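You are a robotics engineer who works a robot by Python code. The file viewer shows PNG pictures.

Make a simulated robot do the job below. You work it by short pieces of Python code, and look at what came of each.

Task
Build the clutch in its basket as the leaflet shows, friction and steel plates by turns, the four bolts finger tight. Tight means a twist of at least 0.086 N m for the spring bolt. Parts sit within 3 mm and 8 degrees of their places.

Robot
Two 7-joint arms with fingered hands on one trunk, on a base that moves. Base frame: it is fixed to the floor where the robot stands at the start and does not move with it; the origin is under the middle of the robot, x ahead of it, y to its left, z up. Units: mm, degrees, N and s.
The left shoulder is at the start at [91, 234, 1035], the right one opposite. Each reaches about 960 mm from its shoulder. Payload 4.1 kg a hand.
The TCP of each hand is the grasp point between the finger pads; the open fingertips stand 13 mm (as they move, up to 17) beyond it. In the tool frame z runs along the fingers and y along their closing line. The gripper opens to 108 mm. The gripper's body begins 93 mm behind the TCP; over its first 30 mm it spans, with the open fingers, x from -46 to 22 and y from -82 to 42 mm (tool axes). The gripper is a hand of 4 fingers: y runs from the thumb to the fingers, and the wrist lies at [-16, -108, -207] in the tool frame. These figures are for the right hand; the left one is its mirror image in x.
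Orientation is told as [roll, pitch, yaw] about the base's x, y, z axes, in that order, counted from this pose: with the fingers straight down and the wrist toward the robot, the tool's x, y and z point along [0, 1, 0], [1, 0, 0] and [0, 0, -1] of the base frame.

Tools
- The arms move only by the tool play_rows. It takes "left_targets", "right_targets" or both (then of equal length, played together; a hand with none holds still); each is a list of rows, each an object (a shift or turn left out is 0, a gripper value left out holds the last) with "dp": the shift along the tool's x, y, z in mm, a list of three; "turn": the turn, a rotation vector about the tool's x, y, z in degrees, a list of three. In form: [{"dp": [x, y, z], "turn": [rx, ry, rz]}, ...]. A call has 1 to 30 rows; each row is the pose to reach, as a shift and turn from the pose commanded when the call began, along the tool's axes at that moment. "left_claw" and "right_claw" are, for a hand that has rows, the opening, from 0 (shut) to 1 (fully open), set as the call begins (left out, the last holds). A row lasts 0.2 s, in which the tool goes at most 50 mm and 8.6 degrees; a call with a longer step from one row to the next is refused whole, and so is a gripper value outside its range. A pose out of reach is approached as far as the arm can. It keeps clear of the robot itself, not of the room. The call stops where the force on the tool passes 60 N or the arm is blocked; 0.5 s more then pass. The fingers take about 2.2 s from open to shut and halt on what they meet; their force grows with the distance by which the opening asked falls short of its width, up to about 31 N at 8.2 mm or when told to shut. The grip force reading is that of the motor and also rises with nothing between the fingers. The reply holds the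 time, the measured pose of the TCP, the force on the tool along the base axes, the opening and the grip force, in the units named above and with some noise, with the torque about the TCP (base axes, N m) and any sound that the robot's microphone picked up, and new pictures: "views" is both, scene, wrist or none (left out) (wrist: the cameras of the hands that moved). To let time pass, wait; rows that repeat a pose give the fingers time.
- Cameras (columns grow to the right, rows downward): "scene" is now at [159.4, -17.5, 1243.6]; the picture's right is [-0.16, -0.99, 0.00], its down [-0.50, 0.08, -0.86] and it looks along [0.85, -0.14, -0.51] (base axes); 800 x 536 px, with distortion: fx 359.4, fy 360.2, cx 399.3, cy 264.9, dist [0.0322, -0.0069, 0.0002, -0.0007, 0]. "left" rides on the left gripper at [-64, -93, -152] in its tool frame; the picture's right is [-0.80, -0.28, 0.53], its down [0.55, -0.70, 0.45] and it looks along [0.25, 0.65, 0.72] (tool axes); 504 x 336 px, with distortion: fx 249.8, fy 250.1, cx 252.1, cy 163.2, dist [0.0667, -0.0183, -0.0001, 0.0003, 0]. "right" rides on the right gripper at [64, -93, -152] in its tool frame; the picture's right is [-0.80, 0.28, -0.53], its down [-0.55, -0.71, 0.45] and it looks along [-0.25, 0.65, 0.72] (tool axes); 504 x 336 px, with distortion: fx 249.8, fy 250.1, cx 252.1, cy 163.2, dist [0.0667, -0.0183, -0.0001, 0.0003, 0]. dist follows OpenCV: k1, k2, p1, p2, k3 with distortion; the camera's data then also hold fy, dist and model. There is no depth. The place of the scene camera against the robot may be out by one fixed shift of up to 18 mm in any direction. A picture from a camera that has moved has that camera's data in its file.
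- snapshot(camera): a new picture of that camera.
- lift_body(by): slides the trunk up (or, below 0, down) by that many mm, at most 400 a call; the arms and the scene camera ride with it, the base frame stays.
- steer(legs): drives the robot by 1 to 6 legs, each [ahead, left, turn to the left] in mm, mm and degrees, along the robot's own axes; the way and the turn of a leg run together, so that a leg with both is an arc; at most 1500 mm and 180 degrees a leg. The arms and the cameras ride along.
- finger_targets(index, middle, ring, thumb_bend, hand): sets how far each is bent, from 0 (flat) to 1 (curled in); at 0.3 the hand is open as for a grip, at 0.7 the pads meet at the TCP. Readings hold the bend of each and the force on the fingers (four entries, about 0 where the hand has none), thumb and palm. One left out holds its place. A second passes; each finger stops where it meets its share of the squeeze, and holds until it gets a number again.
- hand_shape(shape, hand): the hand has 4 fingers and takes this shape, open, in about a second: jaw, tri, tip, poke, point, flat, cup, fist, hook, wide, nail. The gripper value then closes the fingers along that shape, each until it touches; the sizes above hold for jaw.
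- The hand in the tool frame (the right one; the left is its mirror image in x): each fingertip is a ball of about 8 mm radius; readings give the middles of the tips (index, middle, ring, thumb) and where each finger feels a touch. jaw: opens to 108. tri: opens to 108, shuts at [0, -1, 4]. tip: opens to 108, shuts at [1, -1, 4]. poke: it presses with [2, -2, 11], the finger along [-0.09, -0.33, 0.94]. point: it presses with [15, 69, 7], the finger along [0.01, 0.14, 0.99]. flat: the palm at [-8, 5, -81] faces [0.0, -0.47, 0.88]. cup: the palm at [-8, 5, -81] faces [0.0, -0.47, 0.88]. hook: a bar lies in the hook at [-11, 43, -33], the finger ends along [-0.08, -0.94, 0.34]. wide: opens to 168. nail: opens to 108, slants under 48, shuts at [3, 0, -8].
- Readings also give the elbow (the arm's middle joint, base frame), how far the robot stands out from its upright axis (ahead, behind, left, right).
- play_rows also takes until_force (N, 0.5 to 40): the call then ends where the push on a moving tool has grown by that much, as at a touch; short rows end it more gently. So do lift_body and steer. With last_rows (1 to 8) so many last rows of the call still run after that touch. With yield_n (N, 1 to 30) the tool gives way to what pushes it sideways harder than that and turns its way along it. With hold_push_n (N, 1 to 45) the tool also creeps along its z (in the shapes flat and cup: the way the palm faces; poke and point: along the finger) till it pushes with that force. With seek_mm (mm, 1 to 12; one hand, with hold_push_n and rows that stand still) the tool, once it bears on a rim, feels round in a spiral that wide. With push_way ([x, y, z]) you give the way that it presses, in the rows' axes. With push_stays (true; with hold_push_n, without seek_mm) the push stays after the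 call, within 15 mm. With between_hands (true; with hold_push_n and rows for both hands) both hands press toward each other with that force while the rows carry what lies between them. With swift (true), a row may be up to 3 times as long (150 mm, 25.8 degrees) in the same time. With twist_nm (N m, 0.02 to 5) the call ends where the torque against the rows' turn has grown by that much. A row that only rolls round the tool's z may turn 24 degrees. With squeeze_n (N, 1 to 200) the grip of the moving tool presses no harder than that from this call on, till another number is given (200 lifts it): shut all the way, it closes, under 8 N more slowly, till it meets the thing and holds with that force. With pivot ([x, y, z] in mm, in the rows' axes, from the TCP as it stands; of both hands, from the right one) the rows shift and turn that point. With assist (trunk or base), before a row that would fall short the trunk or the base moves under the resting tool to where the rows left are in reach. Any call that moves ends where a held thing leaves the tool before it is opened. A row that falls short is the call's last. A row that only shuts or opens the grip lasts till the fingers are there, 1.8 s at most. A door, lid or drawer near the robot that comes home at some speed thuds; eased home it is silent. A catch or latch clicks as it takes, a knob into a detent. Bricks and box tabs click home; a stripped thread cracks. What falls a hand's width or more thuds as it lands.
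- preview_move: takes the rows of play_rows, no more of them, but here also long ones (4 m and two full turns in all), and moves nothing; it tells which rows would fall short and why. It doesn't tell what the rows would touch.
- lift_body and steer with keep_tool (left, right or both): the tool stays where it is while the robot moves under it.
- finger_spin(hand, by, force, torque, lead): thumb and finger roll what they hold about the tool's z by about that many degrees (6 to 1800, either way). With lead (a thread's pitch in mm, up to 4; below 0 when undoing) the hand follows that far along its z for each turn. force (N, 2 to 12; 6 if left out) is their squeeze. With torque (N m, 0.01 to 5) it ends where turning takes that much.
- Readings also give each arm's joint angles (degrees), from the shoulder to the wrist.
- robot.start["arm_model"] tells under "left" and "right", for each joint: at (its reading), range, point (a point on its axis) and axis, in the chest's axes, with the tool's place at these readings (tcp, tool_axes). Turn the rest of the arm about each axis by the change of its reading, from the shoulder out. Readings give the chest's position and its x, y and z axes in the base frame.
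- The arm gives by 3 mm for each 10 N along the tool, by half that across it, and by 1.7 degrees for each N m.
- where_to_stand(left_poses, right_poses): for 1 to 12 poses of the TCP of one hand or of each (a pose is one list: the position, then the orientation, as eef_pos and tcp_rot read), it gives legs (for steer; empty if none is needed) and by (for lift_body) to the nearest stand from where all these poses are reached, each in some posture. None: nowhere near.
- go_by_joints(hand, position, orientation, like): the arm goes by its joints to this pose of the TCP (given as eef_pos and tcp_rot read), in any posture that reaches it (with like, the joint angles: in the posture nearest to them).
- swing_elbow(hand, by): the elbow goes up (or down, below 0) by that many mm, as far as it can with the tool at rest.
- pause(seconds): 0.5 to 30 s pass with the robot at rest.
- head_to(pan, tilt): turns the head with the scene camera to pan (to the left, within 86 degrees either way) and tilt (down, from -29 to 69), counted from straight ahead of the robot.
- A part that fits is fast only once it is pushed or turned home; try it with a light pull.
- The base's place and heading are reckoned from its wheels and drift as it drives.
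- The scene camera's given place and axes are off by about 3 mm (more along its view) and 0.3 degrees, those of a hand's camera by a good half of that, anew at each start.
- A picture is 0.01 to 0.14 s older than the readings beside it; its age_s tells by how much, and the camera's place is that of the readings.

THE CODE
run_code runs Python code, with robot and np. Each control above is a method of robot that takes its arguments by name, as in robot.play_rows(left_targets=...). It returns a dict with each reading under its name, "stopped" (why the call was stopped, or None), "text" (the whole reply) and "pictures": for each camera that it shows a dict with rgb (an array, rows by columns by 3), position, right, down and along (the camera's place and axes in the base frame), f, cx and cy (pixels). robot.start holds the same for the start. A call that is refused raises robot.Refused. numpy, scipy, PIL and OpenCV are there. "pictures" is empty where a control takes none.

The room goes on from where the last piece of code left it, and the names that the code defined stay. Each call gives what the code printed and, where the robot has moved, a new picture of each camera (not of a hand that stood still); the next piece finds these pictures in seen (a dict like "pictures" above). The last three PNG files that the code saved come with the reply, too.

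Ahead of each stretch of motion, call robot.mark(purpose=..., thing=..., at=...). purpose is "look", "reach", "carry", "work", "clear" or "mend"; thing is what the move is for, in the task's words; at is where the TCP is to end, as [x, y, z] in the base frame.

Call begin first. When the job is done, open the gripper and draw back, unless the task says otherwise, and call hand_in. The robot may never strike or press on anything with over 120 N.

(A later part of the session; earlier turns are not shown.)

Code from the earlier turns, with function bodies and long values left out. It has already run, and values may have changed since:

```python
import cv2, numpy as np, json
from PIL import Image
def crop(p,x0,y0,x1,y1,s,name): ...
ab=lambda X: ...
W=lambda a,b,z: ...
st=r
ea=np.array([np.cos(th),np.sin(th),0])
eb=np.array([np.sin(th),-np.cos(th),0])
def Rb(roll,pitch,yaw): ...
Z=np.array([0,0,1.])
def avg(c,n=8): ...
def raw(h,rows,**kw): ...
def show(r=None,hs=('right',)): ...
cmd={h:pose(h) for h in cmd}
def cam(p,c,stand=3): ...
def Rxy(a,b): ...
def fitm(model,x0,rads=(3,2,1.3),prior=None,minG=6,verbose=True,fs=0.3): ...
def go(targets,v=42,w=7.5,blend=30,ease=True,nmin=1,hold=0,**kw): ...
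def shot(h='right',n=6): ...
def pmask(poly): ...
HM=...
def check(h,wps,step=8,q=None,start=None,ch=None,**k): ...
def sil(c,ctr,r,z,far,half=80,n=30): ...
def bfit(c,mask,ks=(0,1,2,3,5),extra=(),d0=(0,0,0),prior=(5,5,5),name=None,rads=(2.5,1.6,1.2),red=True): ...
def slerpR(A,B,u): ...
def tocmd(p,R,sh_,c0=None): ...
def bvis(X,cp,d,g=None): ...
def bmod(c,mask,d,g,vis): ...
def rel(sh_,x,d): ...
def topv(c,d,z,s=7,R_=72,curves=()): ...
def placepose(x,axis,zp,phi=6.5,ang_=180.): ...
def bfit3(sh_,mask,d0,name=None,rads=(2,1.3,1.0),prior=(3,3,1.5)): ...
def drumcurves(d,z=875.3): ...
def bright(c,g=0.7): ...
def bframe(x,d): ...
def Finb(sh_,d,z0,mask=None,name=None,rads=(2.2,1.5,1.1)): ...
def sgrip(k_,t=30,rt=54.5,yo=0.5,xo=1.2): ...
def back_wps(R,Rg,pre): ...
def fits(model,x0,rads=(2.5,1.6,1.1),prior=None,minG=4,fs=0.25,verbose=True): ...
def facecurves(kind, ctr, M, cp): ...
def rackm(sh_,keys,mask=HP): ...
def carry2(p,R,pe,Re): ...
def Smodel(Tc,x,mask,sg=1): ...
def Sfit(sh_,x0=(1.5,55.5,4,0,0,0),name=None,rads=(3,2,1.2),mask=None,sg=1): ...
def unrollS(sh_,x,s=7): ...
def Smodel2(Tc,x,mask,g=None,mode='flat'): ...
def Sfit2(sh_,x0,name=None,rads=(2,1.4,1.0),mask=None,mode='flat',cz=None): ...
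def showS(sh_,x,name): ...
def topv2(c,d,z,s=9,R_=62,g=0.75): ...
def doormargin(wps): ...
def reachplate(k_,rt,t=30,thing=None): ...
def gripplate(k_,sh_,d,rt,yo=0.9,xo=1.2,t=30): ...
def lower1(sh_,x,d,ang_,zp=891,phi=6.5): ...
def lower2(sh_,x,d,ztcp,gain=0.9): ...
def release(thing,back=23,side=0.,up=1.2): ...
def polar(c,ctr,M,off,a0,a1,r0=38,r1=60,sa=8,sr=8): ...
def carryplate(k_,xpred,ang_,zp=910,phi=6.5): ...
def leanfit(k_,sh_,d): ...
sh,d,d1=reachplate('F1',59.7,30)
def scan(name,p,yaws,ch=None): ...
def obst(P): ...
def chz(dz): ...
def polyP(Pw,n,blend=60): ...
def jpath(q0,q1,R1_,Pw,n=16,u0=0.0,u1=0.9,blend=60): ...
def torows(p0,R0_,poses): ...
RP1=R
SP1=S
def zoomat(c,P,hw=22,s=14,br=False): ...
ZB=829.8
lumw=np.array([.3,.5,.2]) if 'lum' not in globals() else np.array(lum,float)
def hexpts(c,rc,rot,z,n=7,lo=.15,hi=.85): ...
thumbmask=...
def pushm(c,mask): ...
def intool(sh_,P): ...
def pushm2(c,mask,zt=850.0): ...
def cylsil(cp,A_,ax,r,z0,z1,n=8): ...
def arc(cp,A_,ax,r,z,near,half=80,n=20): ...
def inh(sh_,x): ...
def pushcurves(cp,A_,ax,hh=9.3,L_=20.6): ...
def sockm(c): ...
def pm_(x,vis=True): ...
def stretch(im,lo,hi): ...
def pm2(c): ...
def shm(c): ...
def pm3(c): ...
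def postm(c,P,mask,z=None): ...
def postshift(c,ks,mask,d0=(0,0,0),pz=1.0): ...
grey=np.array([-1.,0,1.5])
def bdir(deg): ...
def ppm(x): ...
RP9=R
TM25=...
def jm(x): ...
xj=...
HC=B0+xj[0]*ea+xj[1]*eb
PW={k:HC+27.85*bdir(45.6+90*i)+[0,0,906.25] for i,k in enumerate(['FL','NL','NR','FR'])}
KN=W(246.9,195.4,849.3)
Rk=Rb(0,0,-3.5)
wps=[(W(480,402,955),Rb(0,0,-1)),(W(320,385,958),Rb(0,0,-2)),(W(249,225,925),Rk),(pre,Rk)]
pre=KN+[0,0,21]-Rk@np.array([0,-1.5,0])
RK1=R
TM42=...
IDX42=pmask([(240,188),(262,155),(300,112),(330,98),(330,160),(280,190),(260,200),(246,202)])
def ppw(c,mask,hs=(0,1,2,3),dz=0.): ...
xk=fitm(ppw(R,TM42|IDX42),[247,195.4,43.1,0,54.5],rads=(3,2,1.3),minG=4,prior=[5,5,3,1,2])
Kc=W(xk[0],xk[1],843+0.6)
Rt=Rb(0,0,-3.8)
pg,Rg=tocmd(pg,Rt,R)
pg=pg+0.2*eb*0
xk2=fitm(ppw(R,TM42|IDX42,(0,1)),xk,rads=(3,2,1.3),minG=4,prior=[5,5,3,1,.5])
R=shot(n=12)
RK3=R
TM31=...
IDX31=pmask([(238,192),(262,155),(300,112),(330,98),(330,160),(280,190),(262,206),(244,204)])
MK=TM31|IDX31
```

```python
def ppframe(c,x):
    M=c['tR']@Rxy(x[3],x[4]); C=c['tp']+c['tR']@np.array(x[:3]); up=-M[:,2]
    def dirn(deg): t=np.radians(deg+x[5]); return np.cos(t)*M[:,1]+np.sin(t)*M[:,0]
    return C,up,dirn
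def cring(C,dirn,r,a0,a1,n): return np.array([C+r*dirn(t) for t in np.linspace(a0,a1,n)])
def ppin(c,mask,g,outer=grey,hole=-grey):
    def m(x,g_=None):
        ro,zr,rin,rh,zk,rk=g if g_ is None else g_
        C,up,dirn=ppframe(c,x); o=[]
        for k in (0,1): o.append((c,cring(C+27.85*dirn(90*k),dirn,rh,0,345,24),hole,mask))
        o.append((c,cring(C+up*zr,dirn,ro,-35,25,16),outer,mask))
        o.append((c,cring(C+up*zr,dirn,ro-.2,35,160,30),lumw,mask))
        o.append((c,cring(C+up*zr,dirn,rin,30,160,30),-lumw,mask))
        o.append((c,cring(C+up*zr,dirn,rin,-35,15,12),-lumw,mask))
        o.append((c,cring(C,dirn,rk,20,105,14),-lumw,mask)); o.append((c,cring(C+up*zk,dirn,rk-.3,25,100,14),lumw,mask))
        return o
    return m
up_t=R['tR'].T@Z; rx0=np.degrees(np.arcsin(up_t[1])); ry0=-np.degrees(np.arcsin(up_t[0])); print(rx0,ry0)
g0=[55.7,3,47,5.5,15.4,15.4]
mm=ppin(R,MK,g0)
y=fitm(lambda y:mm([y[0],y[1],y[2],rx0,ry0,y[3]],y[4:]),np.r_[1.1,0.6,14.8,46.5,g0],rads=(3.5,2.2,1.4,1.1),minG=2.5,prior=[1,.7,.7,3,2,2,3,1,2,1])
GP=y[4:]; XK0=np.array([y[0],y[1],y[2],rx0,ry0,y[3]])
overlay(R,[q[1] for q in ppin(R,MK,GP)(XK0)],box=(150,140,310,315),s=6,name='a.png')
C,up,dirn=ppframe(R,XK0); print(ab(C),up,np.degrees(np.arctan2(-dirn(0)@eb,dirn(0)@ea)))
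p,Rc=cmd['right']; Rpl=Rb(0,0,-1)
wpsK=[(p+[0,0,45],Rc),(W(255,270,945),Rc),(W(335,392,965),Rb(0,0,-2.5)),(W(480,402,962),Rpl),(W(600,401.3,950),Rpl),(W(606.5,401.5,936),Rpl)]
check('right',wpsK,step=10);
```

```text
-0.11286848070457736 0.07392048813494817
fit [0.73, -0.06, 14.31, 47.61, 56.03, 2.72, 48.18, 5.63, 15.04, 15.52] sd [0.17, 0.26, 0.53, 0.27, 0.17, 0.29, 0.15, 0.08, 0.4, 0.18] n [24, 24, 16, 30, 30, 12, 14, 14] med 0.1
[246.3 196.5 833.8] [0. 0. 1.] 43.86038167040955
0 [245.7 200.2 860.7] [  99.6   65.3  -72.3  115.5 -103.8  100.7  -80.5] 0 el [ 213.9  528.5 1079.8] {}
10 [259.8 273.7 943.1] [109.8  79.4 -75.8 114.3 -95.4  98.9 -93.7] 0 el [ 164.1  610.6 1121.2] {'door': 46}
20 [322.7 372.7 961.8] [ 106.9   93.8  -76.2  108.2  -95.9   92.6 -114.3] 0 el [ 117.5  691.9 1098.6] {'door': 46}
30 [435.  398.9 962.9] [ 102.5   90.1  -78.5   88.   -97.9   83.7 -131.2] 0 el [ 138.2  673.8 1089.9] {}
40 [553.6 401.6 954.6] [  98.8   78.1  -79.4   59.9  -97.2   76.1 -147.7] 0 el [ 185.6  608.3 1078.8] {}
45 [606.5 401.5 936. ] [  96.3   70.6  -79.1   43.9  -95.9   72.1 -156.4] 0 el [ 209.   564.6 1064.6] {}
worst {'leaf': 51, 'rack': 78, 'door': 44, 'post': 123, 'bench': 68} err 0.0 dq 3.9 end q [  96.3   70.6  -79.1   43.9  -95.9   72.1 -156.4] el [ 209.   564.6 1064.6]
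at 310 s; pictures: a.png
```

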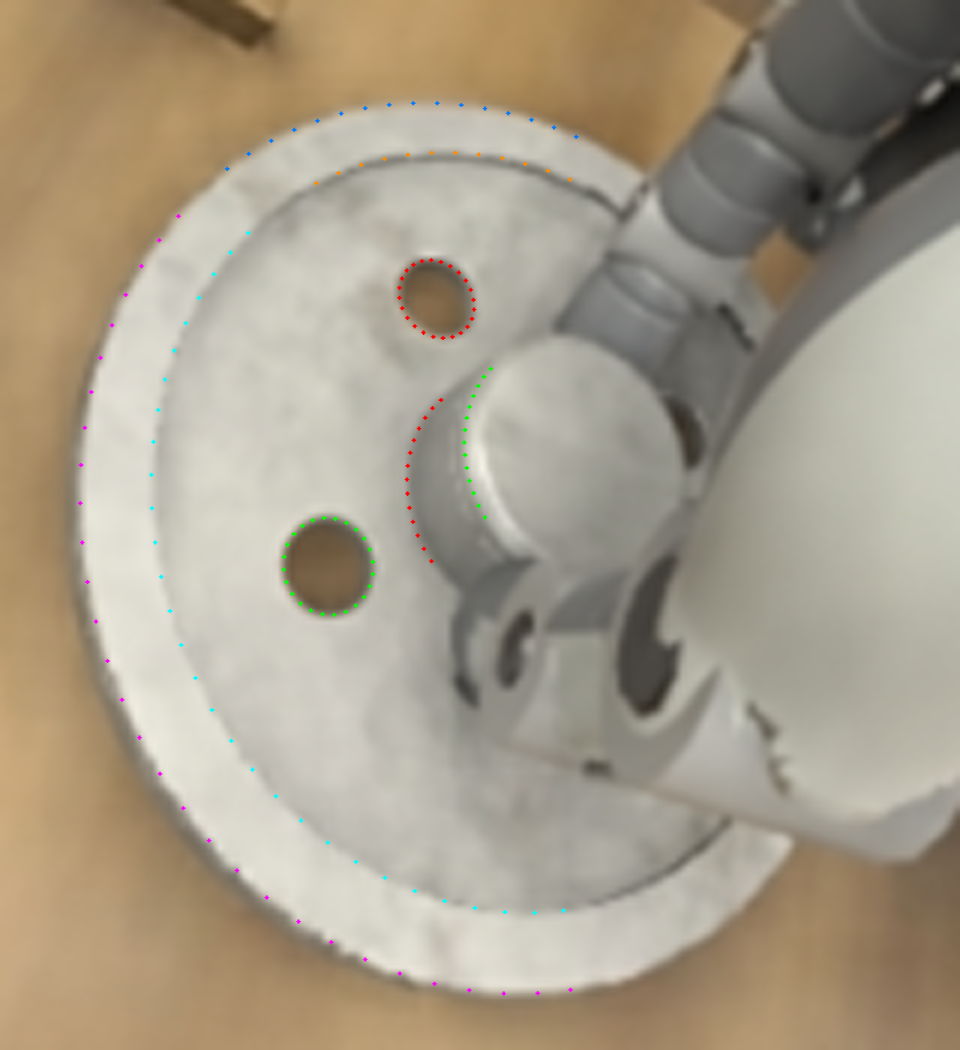

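```python
Rpl=Rb(0,0,45.6-XK0[5])
pe=HC+[0,0,906.25+4+9]-Rpl@XK0[:3]
robot.mark(purpose='carry',thing='pressure plate',at=[float(v) for v in pe-[0,0,37]])
p,Rc=cmd['right']
go({'right':[(p+[0,0,16],Rc)]},v=8,ease=False); print(st['right_finger forces'],st['right_contact_force'],st['right_touch'])
assert st['right_finger forces'][0]>3
pe2,Re2=tocmd(pe,Rpl,R,(p,Rc)); pe2=pe+0.5*(pe2-pe)
wpsK=[(p+[0,0,50],Rc),(W(255,270,945),Rc),(W(335,392,965),slerpR(Rc,Re2,.4)),(W(480,402,962),Re2),(pe2-8*ea+[0,0,18],Re2),(pe2,Re2)]
go({'right':wpsK},v=30,blend=35); show()
R=shot(n=12); RK4=R
Image.fromarray(crop(R,100,140,310,336,6)).save('a.png')
```

```text
[11.7, 0.0, 0.0, 0.0, 11.6, 0.0] [-0.1, 0.0, -1.8] [[0.6, 15.7, 3.9], None, None, [0.2, -16.0, 3.8]]
t 316.3 stopped None base [296.1, -261.2, 52.0] chest z 922.9
  right [1196.4, 8.9, 932.7] [-0.2, -0.1, 21.5] ab [607.6 405.2 932.7] F [-0.4, -0.1, -0.9] Fm None M [0.01, 0.01, 0.01] w 25.4 11.7 ff [10.8, 0.0, 0.0, 0.0, 10.8, 0.1]
    tips [[0.9, 20.0, 3.6], [-8.4, -3.6, -64.1], [-26.2, -3.7, -70.4], [-1.3, -20.6, 2.7]] touch [[1.7, 16.1, 4.7], None, None, [0.2, -15.6, 2.2]] q [92.4, 70.8, -69.4, 45.3, -103.1, 75.2, -155.0] el [ 214.   569.6 1050.8]
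  ["right joints allow a turn about the tool's z of: [60.0, -10.0]"]
at 316 s; pictures: scene, right, a.png
```

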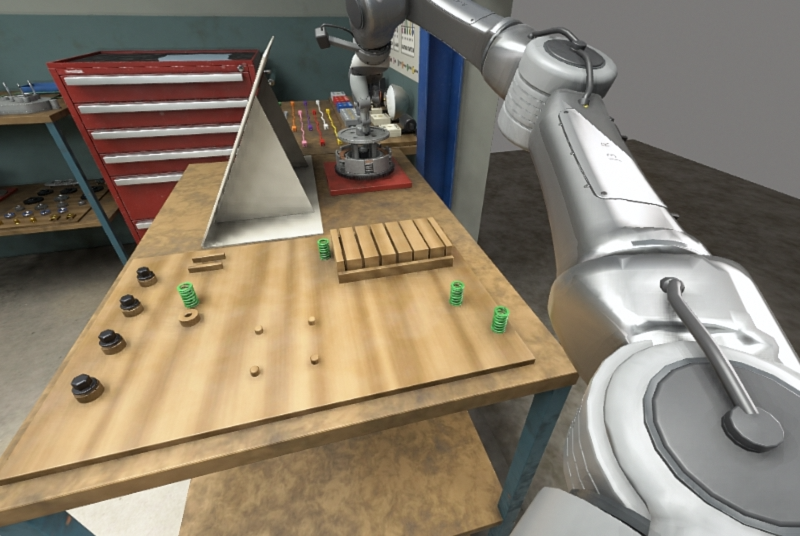

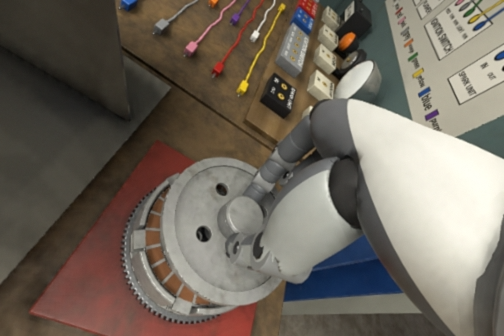

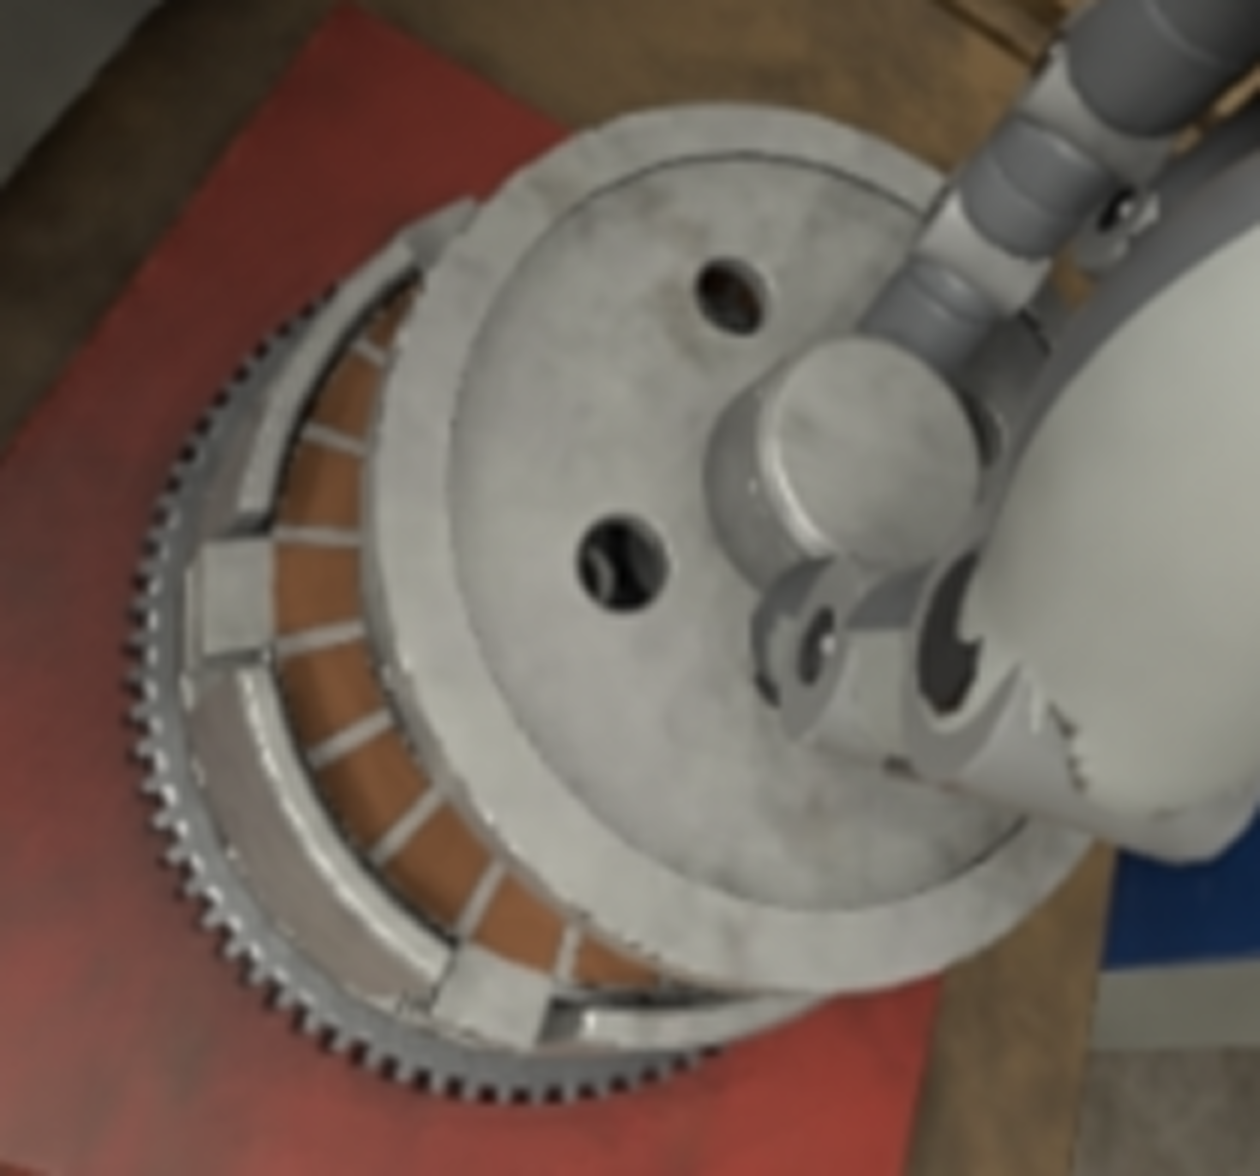

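```python
def pmaskplate(c,x):
    C,up,dirn=ppframe(c,x); m=np.zeros((336,504),np.uint8)
    for z in (3,-4.5):
        uv=proj(c,cring(C+up*z,dirn,57.5,0,355,72)); cv2.fillPoly(m,[np.round(uv).astype(np.int32)],1)
    return cv2.dilate(m,np.ones((3,3),np.uint8)).astype(bool)
def ppin2(c):
    def m(x):
        ro,zr,rin,rh,zk,rk=GP; C,up,dirn=ppframe(c,x); o=[]
        o.append((c,cring(C+27.85*dirn(0),dirn,rh,40,200,14),-lumw,MK)); o.append((c,cring(C+27.85*dirn(90),dirn,rh,30,210,16),-lumw,MK))
        o.append((c,cring(C+up*zr,dirn,ro,-35,15,16),lumw,MK))
        o.append((c,cring(C+up*zr,dirn,ro-.2,35,160,30),lumw,MK))
        o.append((c,cring(C+up*zr,dirn,rin,30,160,30),-lumw,MK)); o.append((c,cring(C+up*zr,dirn,rin,-35,15,12),-lumw,MK))
        o.append((c,cring(C,dirn,rk,20,105,14),-lumw,MK)); o.append((c,cring(C+up*zk,dirn,rk-.3,25,100,14),lumw,MK))
        return o
    return m
def brel(c,mask,ref=RP9,dref=xj[17:20]):
    d=bfit(c,mask,ks=(0,1,2,3),d0=(0,0,0),prior=(5,5,1.2)); d_=bfit(ref,mask|TM25,ks=(0,1,2,3),d0=dref,prior=(5,5,1.2)); return d-(d_-dref)
def prel(c,x,d):
    C,up,dirn=ppframe(c,x); e=C-up*2-HC-d; print('plate-posts a,b',np.round([e@ea,e@eb],2),'bottom z',round(e[2]-2,1),'tilt',np.round(np.degrees([up@ea,up@eb]),2),'rot',round(np.degrees(np.arctan2(-dirn(0)@eb,dirn(0)@ea))-45.6,2)); return e
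XKa=fitm(ppin2(RK3),XK0,rads=(1.6,1.1),minG=2.5,prior=[1,1,.5,2,2,2])
XK=fitm(ppin2(R),XKa,rads=(2.2,1.4,1.1),minG=2.5,prior=[1,1,.5,2,2,2]); XK=XK-(XKa-XK0)
d=brel(R,pmaskplate(R,XK)|HM); print(d); e=prel(R,XK,d)
Rs=dict(R); Rs['rgb']=stretch(R['rgb'],0,140)
i1=overlay(Rs,[circ(PW['NL']+d,3,20),circ(PW['NL']+d,4.8,24)],box=(188,218,220,250),s=20); i2=overlay(Rs,[circ(PW['FL']+d,3,20),circ(PW['FL']+d,4.8,24)],box=(204,175,236,207),s=20)
Image.fromarray(np.hstack([i1,i2])).save('a.png')
```

```text
fit [0.7, -0.06, 14.28, -0.24, 0.02, 47.67] sd [0.11, 0.14, 0.32, 0.3, 0.48, 0.31] n [14, 16, 16, 30, 30, 12, 14, 14] med 0.12
fit [1.26, -0.12, 14.47, -0.0, -0.22, 47.06] sd [0.11, 0.16, 0.34, 0.31, 0.51, 0.28] n [14, 16, 16, 29, 30, 12, 14, 12] med 0.11
fit [0.43, -0.18, 0.5] sd [0.13, 0.11, 0.62] n [0, 0, 10, 10, 10, 10, 5, 3, 10, 4] med 0.22
fit [0.05, 0.52, 0.66] sd [0.14, 0.12, 0.65] n [0, 0, 10, 8, 10, 10, 6, 4, 11, 4] med 0.27
[ 0.5 -0.2  0.2]
plate-posts a,b [-0.2  1.6] bottom z 914.2 tilt [ 0.1 -0.5] rot -0.94
at 316 s; pictures: a.png
```

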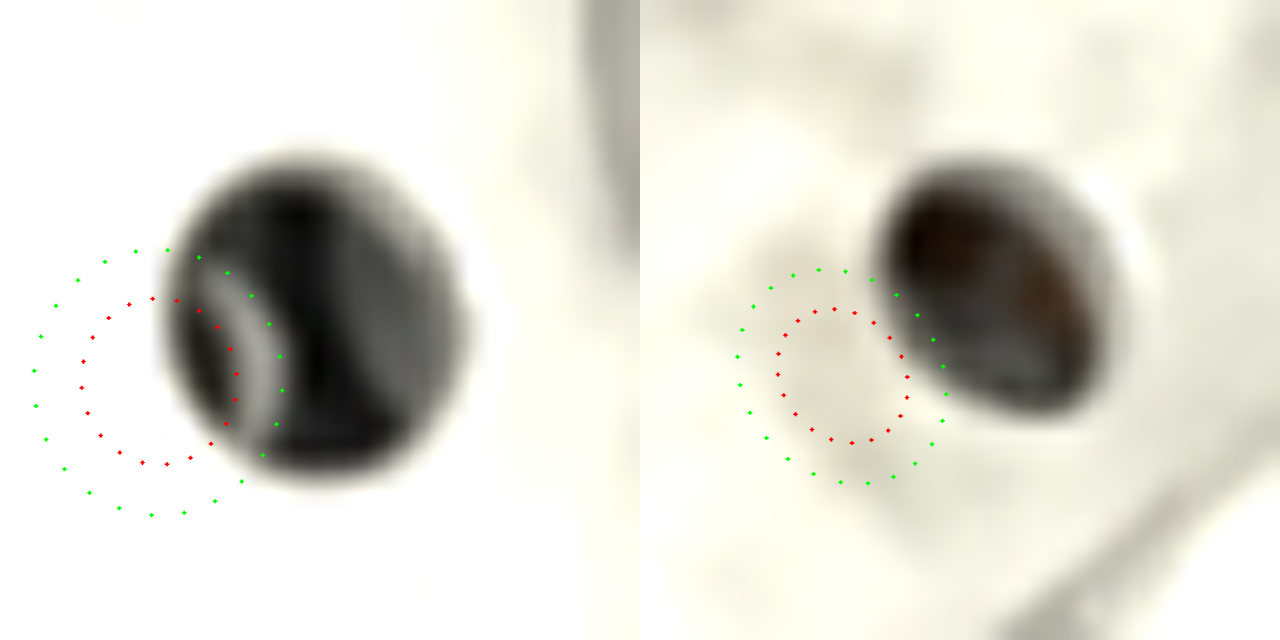

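```python
p,Rc=cmd['right']; Rn=Rot.from_rotvec(np.radians(0.94)*Z).as_matrix()@Rc
pn=p+0.2*ea-1.6*eb-[0,0,5.5]
go({'right':[(pn+[0,0,2.5],Rn),(pn,Rn)]},v=2.8,ease=False,blend=0,until_force=2.5); show()
R=shot(n=12); RK5=R
XK=fitm(ppin2(R),XK,rads=(2.2,1.4,1.1),minG=2.5,prior=[1,1,.5,2,2,2]); XK=XK-(XKa-XK0)
d=brel(R,pmaskplate(R,XK)|HM); print(d); e=prel(R,XK,d)
def holes(R,d):
    Rs=dict(R); Rs['rgb']=stretch(R['rgb'],0,170)
    i1=overlay(Rs,[circ(PW['NL']+d,3,20),circ(PW['NL']+d,4.8,24)],box=(188,218,220,250),s=20); i2=overlay(Rs,[circ(PW['FL']+d,3,20),circ(PW['FL']+d,4.8,24)],box=(204,175,236,207),s=20)
    Image.fromarray(np.hstack([i1,i2])).save('a.png')
holes(R,d)
```

```text
t 317.4 stopped None base [296.1, -261.2, 52.0] chest z 922.9
  right [1194.5, 10.5, 927.8] [0.0, -0.1, 22.9] ab [606.5 402.9 927.8] F [-0.6, 1.1, -0.9] Fm None M [-0.02, 0.01, 0.02] w 25.4 11.9 ff [10.8, 0.1, 0.0, 0.0, 10.7, 0.0]
    tips [[0.9, 20.0, 3.6], [-8.4, -3.6, -64.1], [-26.2, -3.7, -70.4], [-1.3, -20.6, 2.7]] touch [[0.3, 16.5, 4.2], None, None, [0.6, -16.5, 3.3]] q [91.5, 71.0, -69.0, 45.8, -102.3, 74.4, -155.8] el [ 211.9  572.  1049.1]
  ["right joints allow a turn about the tool's z of: [60.0, -10.0]"]
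fit [1.27, -0.08, 14.65, -0.01, -0.13, 47.29] sd [0.11, 0.16, 0.34, 0.32, 0.52, 0.36] n [14, 16, 16, 28, 30, 12, 14, 12] med 0.19
fit [1.08, -0.55, 0.02] sd [0.14, 0.13, 0.62] n [0, 0, 10, 6, 10, 10, 5, 2, 14, 4] med 0.3
fit [0.04, 0.51, 0.68] sd [0.15, 0.12, 0.68] n [0, 0, 10, 7, 10, 10, 5, 4, 11, 4] med 0.22
[ 1.1 -0.6 -0.3]
plate-posts a,b [-0.7 -1.4] bottom z 909.1 tilt [0.1 0. ] rot 0.5
at 317 s; pictures: scene, right, a.png
```

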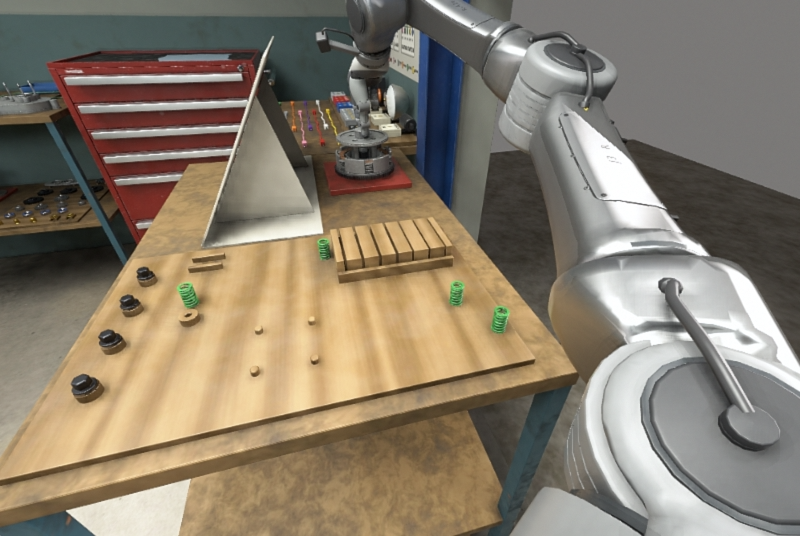

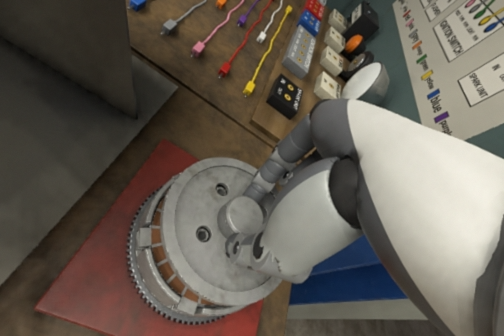

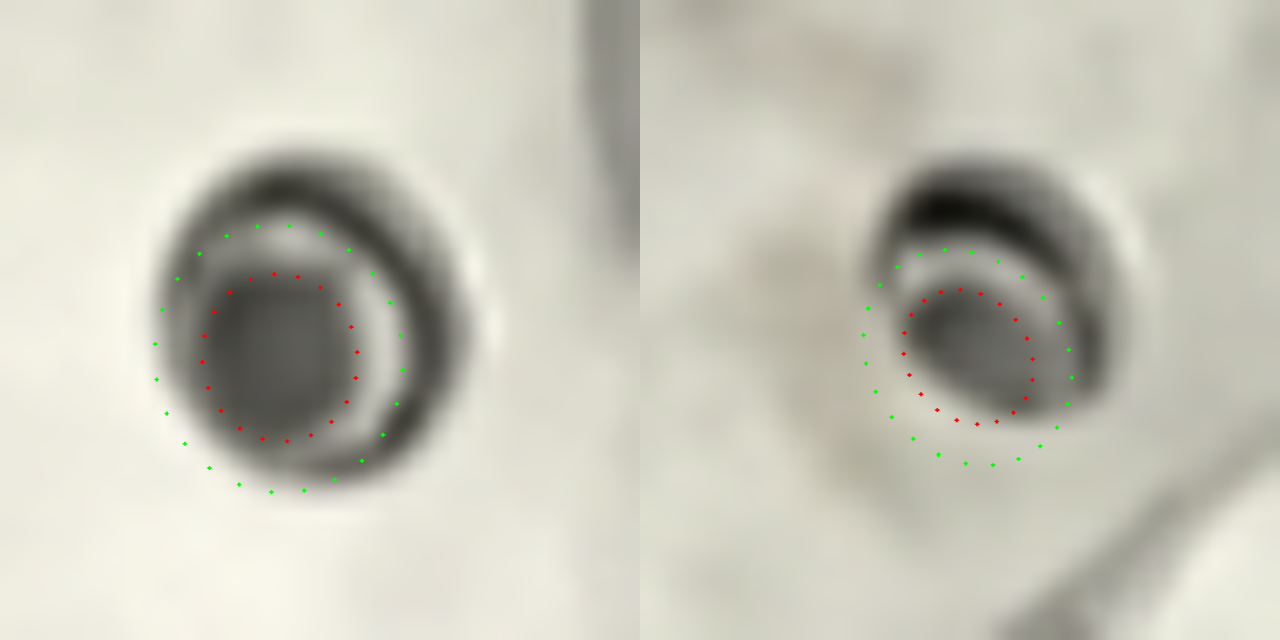

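```python
def thru(c,x,d,k,ang):
    C,up,dirn=ppframe(c,x); H=C+27.85*dirn(ang); m=np.ones((336,504),np.uint8)
    uv=proj(c,cring(H,dirn,4.6,0,345,24)); cv2.fillPoly(m,[np.round(uv*8).astype(np.int32)],0,shift=3); m=m.astype(bool)
    y=fitm(lambda y:[(c,circ(PW[k]+d+[y[0],y[1],0],3.0,30),-lumw,m),(c,circ(PW[k]+d+[y[0],y[1],-.2],4.82,30),lumw,m)],[0,0],rads=(1.4,1.0),minG=3,prior=[1,1])
    P=PW[k]+d+[y[0],y[1],0]; e=P-(H-up*3); print(k,'post-hole',np.round([e@ea,e@eb],2)); return e,P
eF,_=thru(R,XK,d,'FL',0); eN,_=thru(R,XK,d,'NL',90)
rot=np.degrees(-(eF-eN)@eb/39.4); print('rot needed',rot)
em=(eF+eN)/2; tr=em-np.radians(rot)*np.cross(Z,(PW['FL']+PW['NL'])/2-HC); print('centre shift',tr@ea,tr@eb)
```

```text
fit [0.62, 0.18] sd [0.17, 0.16] n [21, 12] med 0.13
FL post-hole [1.5 1.6]
fit [0.34, 0.23] sd [0.12, 0.12] n [25, 14] med 0.11
NL post-hole [1.3 1.1]
rot needed -0.7269012930679565
centre shift 1.157000664528764 1.3986815603887748
at 317 s; pictures: none, as the robot has not moved
```

```python
p,Rc=cmd['right']; Rn=Rot.from_rotvec(np.radians(-0.55)*Z).as_matrix()@Rc
pn=p+0.95*ea+1.3*eb
go({'right':[(pn-[0,0,0.6],Rn),(pn-[0,0,2],Rn),(pn-[0,0,9],Rn)]},v=1.6,ease=False,blend=0,until_force=2.5); show()
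R=shot(n=10); RK6=R
XK=fitm(ppin2(R),XK,rads=(3,2.2,1.4,1.1),minG=2.5,prior=[1,1,1.5,4,4,2]); XK=XK-(XKa-XK0)
d=brel(R,pmaskplate(R,XK)|HM); print(d); e=prel(R,XK,d); holes(R,d)
```

```text
t 319.1 stopped stopped in row 6 (right hand): the force on the tool changed by as much as was asked; the commanded pose now lies on the row's line, as far along as the tool got base [296.1, -261.2, 52.0] chest z 922.8
  right [1195.2, 13.1, 924.1] [0.1, 0.1, 22.4] ab [608.2 400.9 924.1] F [0.0, 0.6, -0.7] Fm None M [-0.04, -0.02, 0.0] w 25.4 11.9 ff [11.1, 0.0, 0.0, 0.0, 11.2, 0.1]
    tips [[0.9, 20.0, 3.6], [-8.4, -3.6, -64.1], [-26.2, -3.7, -70.4], [-1.3, -20.6, 2.7]] touch [[0.6, 15.8, 3.9], None, None, [0.0, -15.8, 2.7]] q [91.3, 70.7, -69.2, 45.7, -102.5, 74.2, -155.2] el [ 212.4  572.2 1048.1]
  ["right joints allow a turn about the tool's z of: [60.0, -10.0]", "stopped in row 6 (right hand): the force on the tool changed by as much as was asked; the commanded pose now lies on the row's line, as far along as the tool got"]
fit [1.36, -0.08, 14.38, -0.19, 0.19, 47.22] sd [0.11, 0.18, 0.44, 0.32, 0.57, 0.32] n [14, 16, 16, 28, 30, 12, 14, 12] med 0.11
fit [0.34, 0.64, 0.67] sd [0.13, 0.13, 0.6] n [0, 0, 10, 4, 10, 10, 5, 3, 12, 4] med 0.27
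fit [0.04, 0.51, 0.68] sd [0.15, 0.12, 0.68] n [0, 0, 10, 7, 10, 10, 5, 4, 11, 4] med 0.22
[0.4 0.6 0.4]
plate-posts a,b [ 0.6 -1.9] bottom z 905.3 tilt [0.  0.3] rot -0.06
at 319 s; pictures: scene, right, a.png
```

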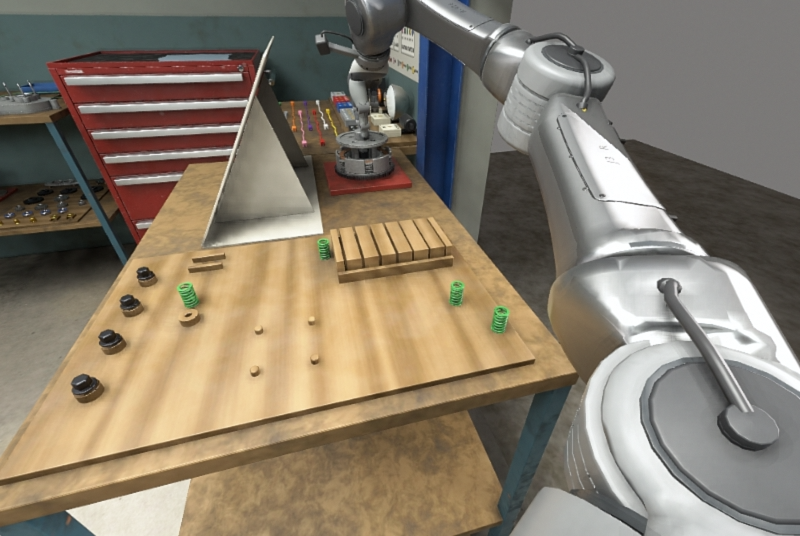

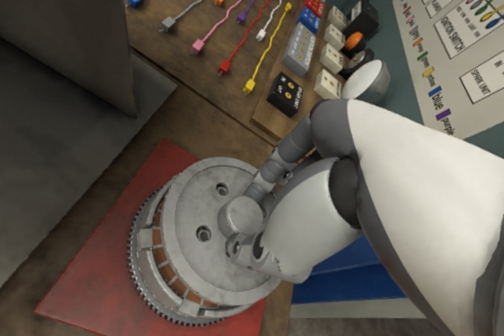

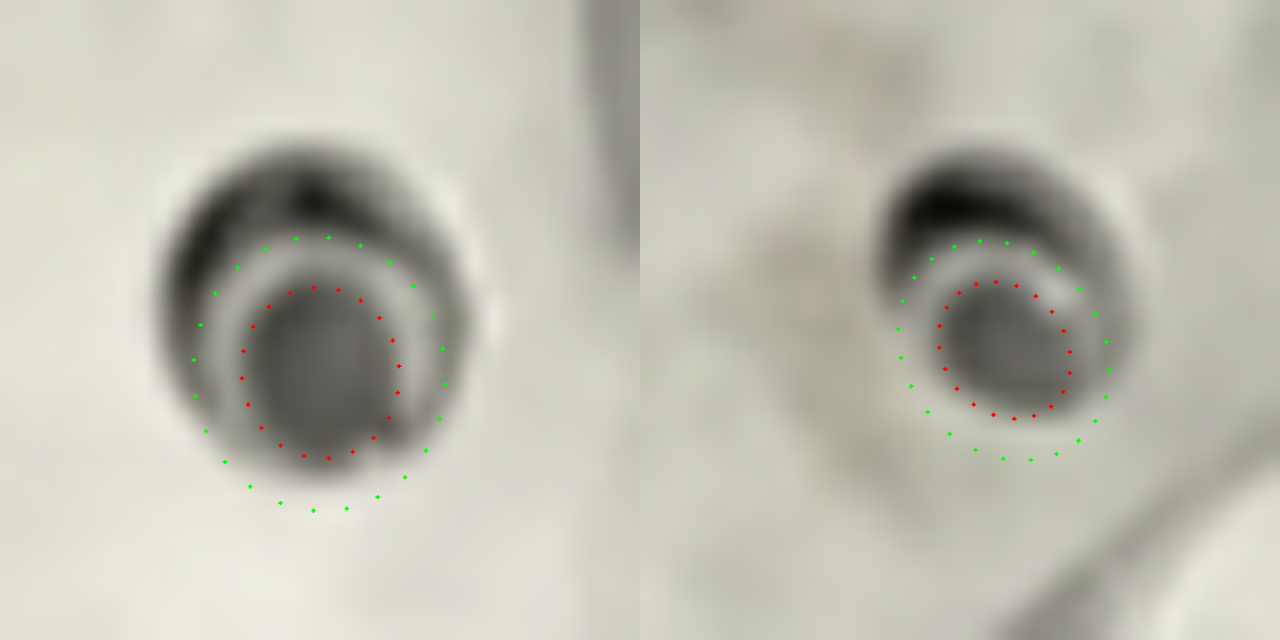

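```python
eF,_=thru(R,XK,d,'FL',0); eN,_=thru(R,XK,d,'NL',90)
p,Rc=cmd['right']; pn=p-0.3*ea+1.8*eb
go({'right':[(pn+[0,0,0.3],Rc)]},v=1.0,ease=False,blend=0,hold=1); show()
R=shot(n=10); RK7=R
XK=fitm(ppin2(R),XK,rads=(3,2.2,1.4,1.1),minG=2.5,prior=[1,1,1.5,4,4,2]); XK=XK-(XKa-XK0)
d=brel(R,pmaskplate(R,XK)|HM); print(d); e=prel(R,XK,d); holes(R,d)
eF,_=thru(R,XK,d,'FL',0); eN,_=thru(R,XK,d,'NL',90)
```

```text
fit [0.08, 0.03] sd [0.16, 0.15] n [23, 12] med 0.11
FL post-hole [-0.5  1.9]
fit [0.16, 0.18] sd [0.11, 0.12] n [27, 16] med 0.1
NL post-hole [-0.4  1.8]
t 320.2 stopped None base [296.1, -261.2, 52.0] chest z 922.9
  right [1195.7, 10.7, 923.3] [0.1, 0.1, 22.4] ab [607.7 403.2 923.3] F [0.0, -0.7, -0.9] Fm None M [0.0, 0.01, 0.01] w 25.4 11.9 ff [11.0, 0.0, 0.1, 0.1, 11.0, 0.1]
    tips [[1.1, 20.4, 3.8], [-8.4, -3.6, -64.1], [-26.2, -3.7, -70.4], [-1.3, -20.6, 2.7]] touch [[1.5, 15.6, 4.1], None, None, [0.0, -15.3, 3.4]] q [91.2, 71.0, -69.1, 45.9, -102.4, 74.2, -155.3] el [ 215.6  572.3 1046.4]
  ["right joints allow a turn about the tool's z of: [60.0, -10.0]"]
fit [1.33, -0.12, 14.57, 0.11, -0.19, 47.27] sd [0.12, 0.2, 0.48, 0.35, 0.61, 0.41] n [14, 16, 16, 29, 30, 12, 14, 12] med 0.2
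fit [-0.07, 0.64, 0.31] sd [0.13, 0.12, 0.63] n [0, 0, 10, 7, 10, 10, 3, 3, 11, 4] med 0.25
fit [0.04, 0.51, 0.68] sd [0.15, 0.12, 0.68] n [0, 0, 10, 7, 10, 10, 5, 4, 11, 4] med 0.22
[-0.   0.6  0. ]
plate-posts a,b [0.2 0.2] bottom z 904.4 tilt [0.4 0.1] rot 0.03
fit [-0.24, 0.02] sd [0.15, 0.14] n [24, 11] med 0.09
FL post-hole [-0.4 -0.3]
fit [-0.09, -0.0] sd [0.11, 0.11] n [28, 14] med 0.09
NL post-hole [-0.3 -0.3]
at 320 s; pictures: scene, a.png
```

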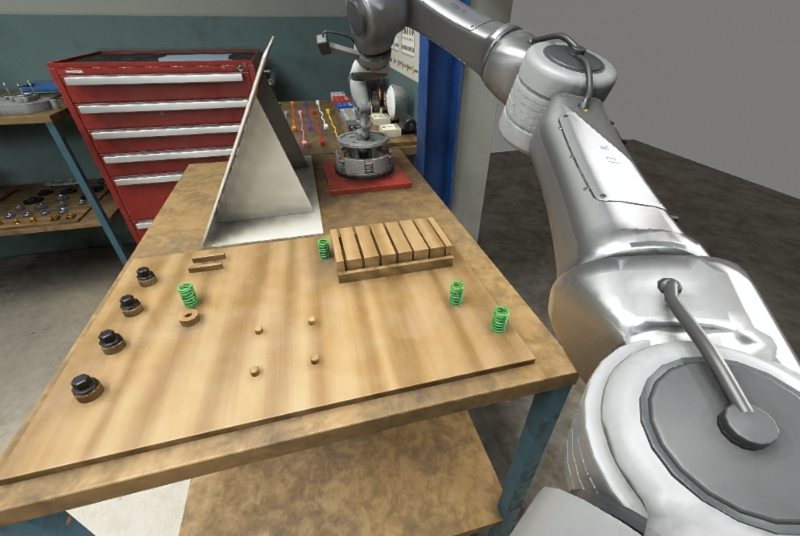

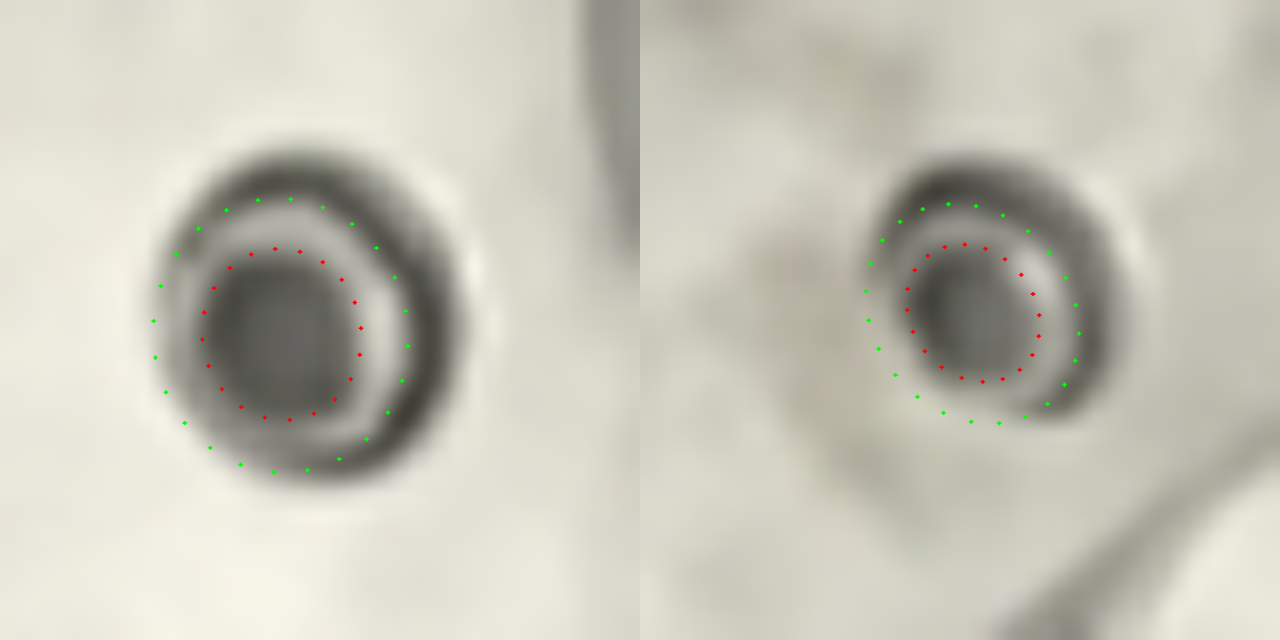

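```python
p,Rc=cmd['right']
go({'right':[(p-[0,0,3]-0.2*eb-0.2*ea,Rc),(p-[0,0,9]-0.7*eb-0.3*ea,Rc),(p-[0,0,31]-0.8*eb-0.3*ea,Rc)]},v=2.6,ease=False,blend=0,until_force=4); show()
R=shot(n=10); RK8=R
XK=fitm(ppin2(R),XK,rads=(3,2.2,1.4,1.1),minG=2.5,prior=[1,1,1.5,4,4,2]); XK=XK-(XKa-XK0)
d=bfit(R,pmaskplate(R,XK)|HM,ks=(0,1,2,3)); e=prel(R,XK,d)
Image.fromarray(crop(R,120,130,310,336,6)).save('a.png')
```

```text
t 323.2 stopped None base [296.1, -261.2, 52.0] chest z 922.9
  right [1194.6, 10.1, 894.2] [0.1, 0.1, 22.3] ab [606.5 403.3 894.2] F [-0.7, 0.3, 0.0] Fm None M [0.02, -0.03, 0.03] w 25.3 11.9 ff [11.6, 0.1, 0.0, 0.1, 11.3, 0.0]
    tips [[1.1, 20.4, 3.8], [-8.4, -3.6, -64.1], [-26.2, -3.7, -70.4], [-1.3, -20.6, 2.7]] touch [[1.0, 15.7, 4.2], None, None, [-0.2, -14.8, 2.8]] q [88.1, 71.9, -69.3, 49.1, -102.3, 71.7, -152.9] el [ 213.6  582.  1035.5]
  ["right joints allow a turn about the tool's z of: [60.0, -10.0]"]
fit [1.83, -0.0, 14.23, 0.05, -0.03, 47.43] sd [0.11, 0.17, 0.46, 0.33, 0.6, 0.32] n [14, 16, 16, 30, 30, 12, 13, 10] med 0.19
fit [-0.4, -0.08, -0.57] sd [0.13, 0.14, 0.38] n [10, 6, 10, 0, 2, 0, 1, 0, 12, 4] med 0.17
plate-posts a,b [ 0.  -0.2] bottom z 875.6 tilt [0.2 0.1] rot 0.13
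at 323 s; pictures: scene, right, a.png
```

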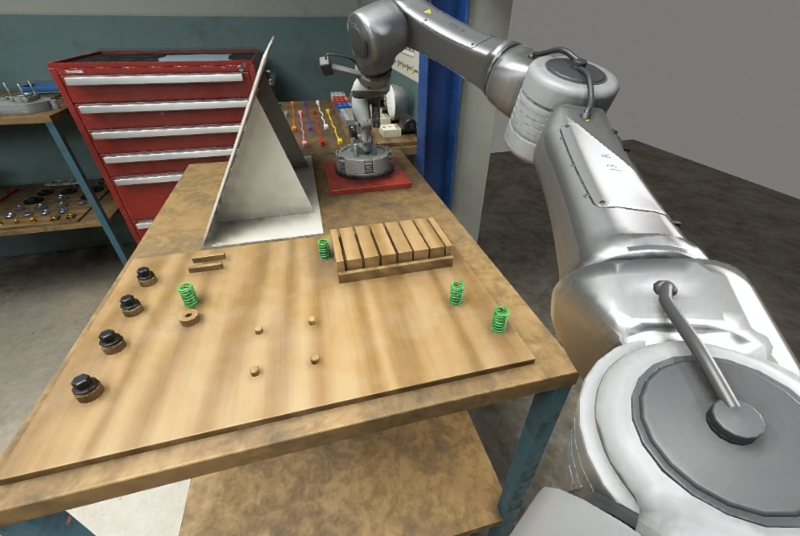

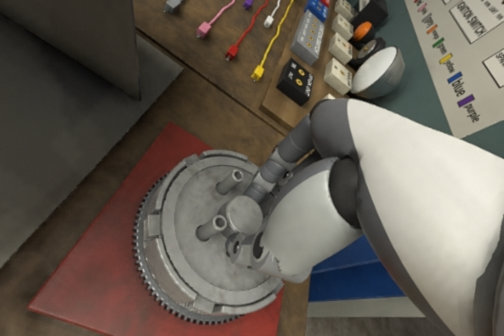

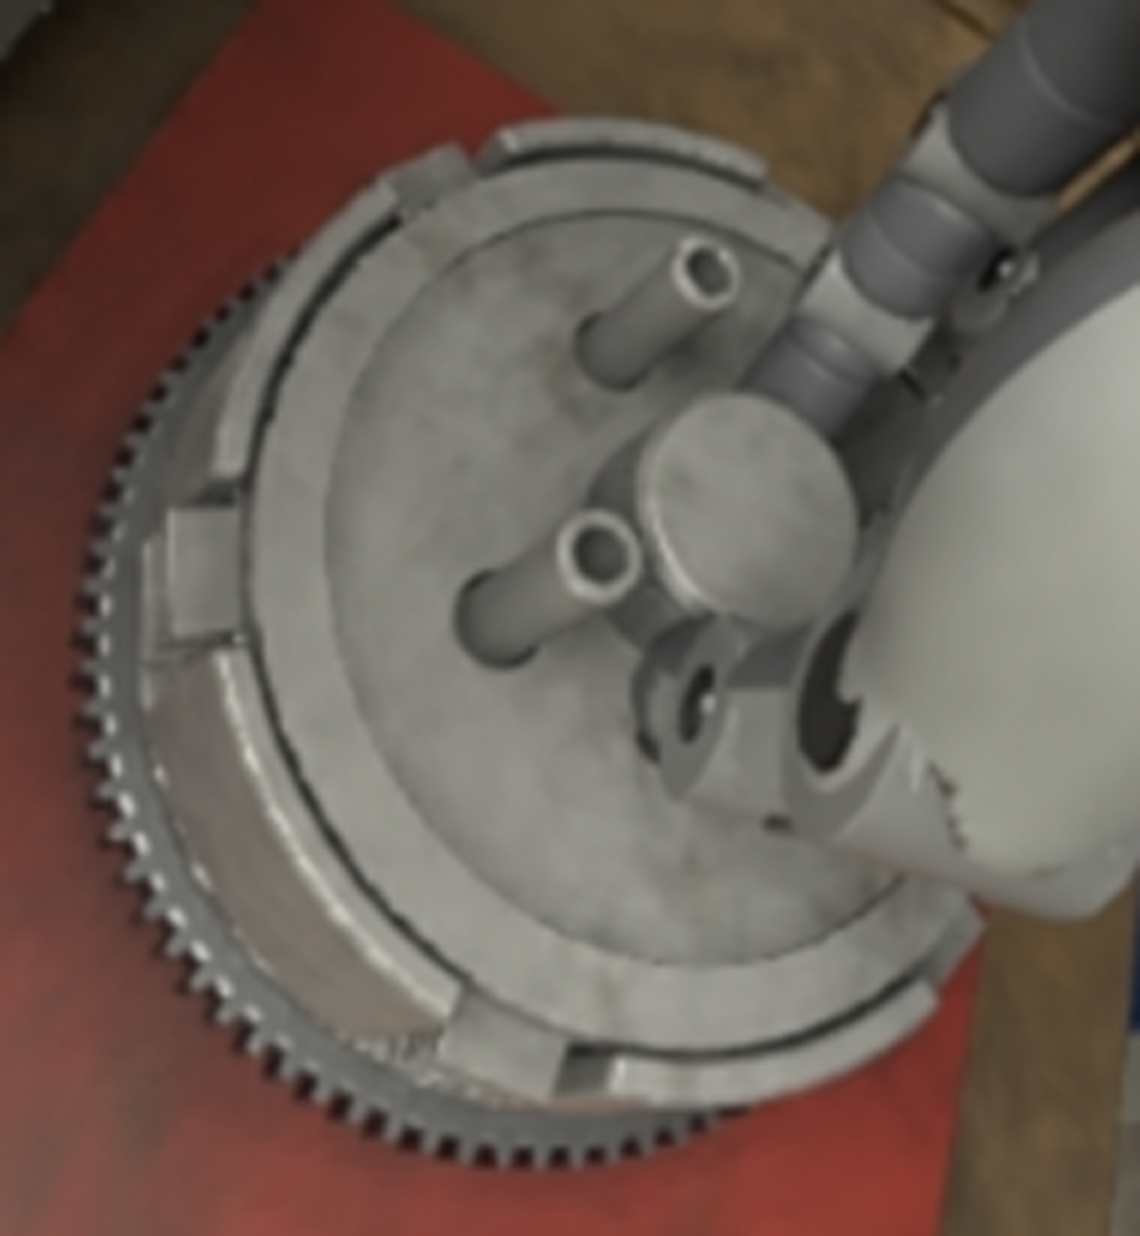

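```python
grn=np.array([-1.,1.3,-0.3])
SA=W(217.8,112.8,0)
vs=[(RK1,None),(RK3,None),(RP1,thumbmask|HM),(SP1,None),(cam(avg('scene',8),'scene'),None)]
vs=[vs[0],vs[1],vs[2],vs[4]]
def spm(x):
    o=[]
    for i,(c,mask) in enumerate(vs):
        C=W(x[0],x[1],0)+x[5+3*i:8+3*i]; cp=np.array(c['position'])
        o.append((c,sil(c,C,x[3],x[2]+C[2]-0.5,True,85,20),grn,mask))
        o.append((c,sil(c,C,x[3],ZB+C[2]+0.5,False,80,20),grn,mask))
        o.append((c,sil(c,C,x[4],x[2]+C[2]-0.3,False,80,14),-lumw,mask))
        o+=[(c,X,None,mask) for X in cylsil(cp,np.r_[C[:2],x[2]+C[2]],-Z,x[3]-.2,2,x[2]-ZB-2,10)]
    return o
xsp=fitm(spm,np.r_[217.8,112.8,858,8.2,5.5,np.zeros(12)],rads=(3,2,1.3),minG=4,prior=np.r_[5,5,5,2,2,np.tile([.8,.8,.6],4)])
o=spm(xsp); ims=[overlay(c,[q[1] for q in o if q[0] is c],box=zoomat(c,SA+[0,0,845],28),s=14) for c,_ in vs]
Image.fromarray(np.vstack([np.hstack(ims[:2]),np.hstack(ims[2:4])])).save('a.png')
S=vs[3][0]
ims=[crop(S,*zoomat(S,W(a_,b_,845),24),14) for a_,b_ in((281.6,283.9),(138.2,438.5),(81.2,469.3))]+[crop(sh,*zoomat(sh,W(281.6,283.9,850),24),14)]
Image.fromarray(np.vstack([np.hstack(ims[:2]),np.hstack(ims[2:4])])).save('b.png')
```

```text
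fit [218.07, 113.19, 858.5, 8.26, 5.64, -0.24, -0.2, 0.1, 0.44, -0.58, -0.15, 0.0, -0.0, 0.0, -0.19, 0.77, 0.34] sd [0.53, 0.47, 0.33, 0.06, 0.08, 0.5, 0.5, 0.54, 0.5, 0.5, 0.52, 0.8, 0.8, 0.6, 0.56, 0.57, 0.46] n [20, 20, 14, 10, 10, 20, 20, 14, 10, 10, 0, 0, 0, 0, 0, 20, 20, 13, 10, 10] med 0.12
at 323 s; pictures: a.png, b.png
```

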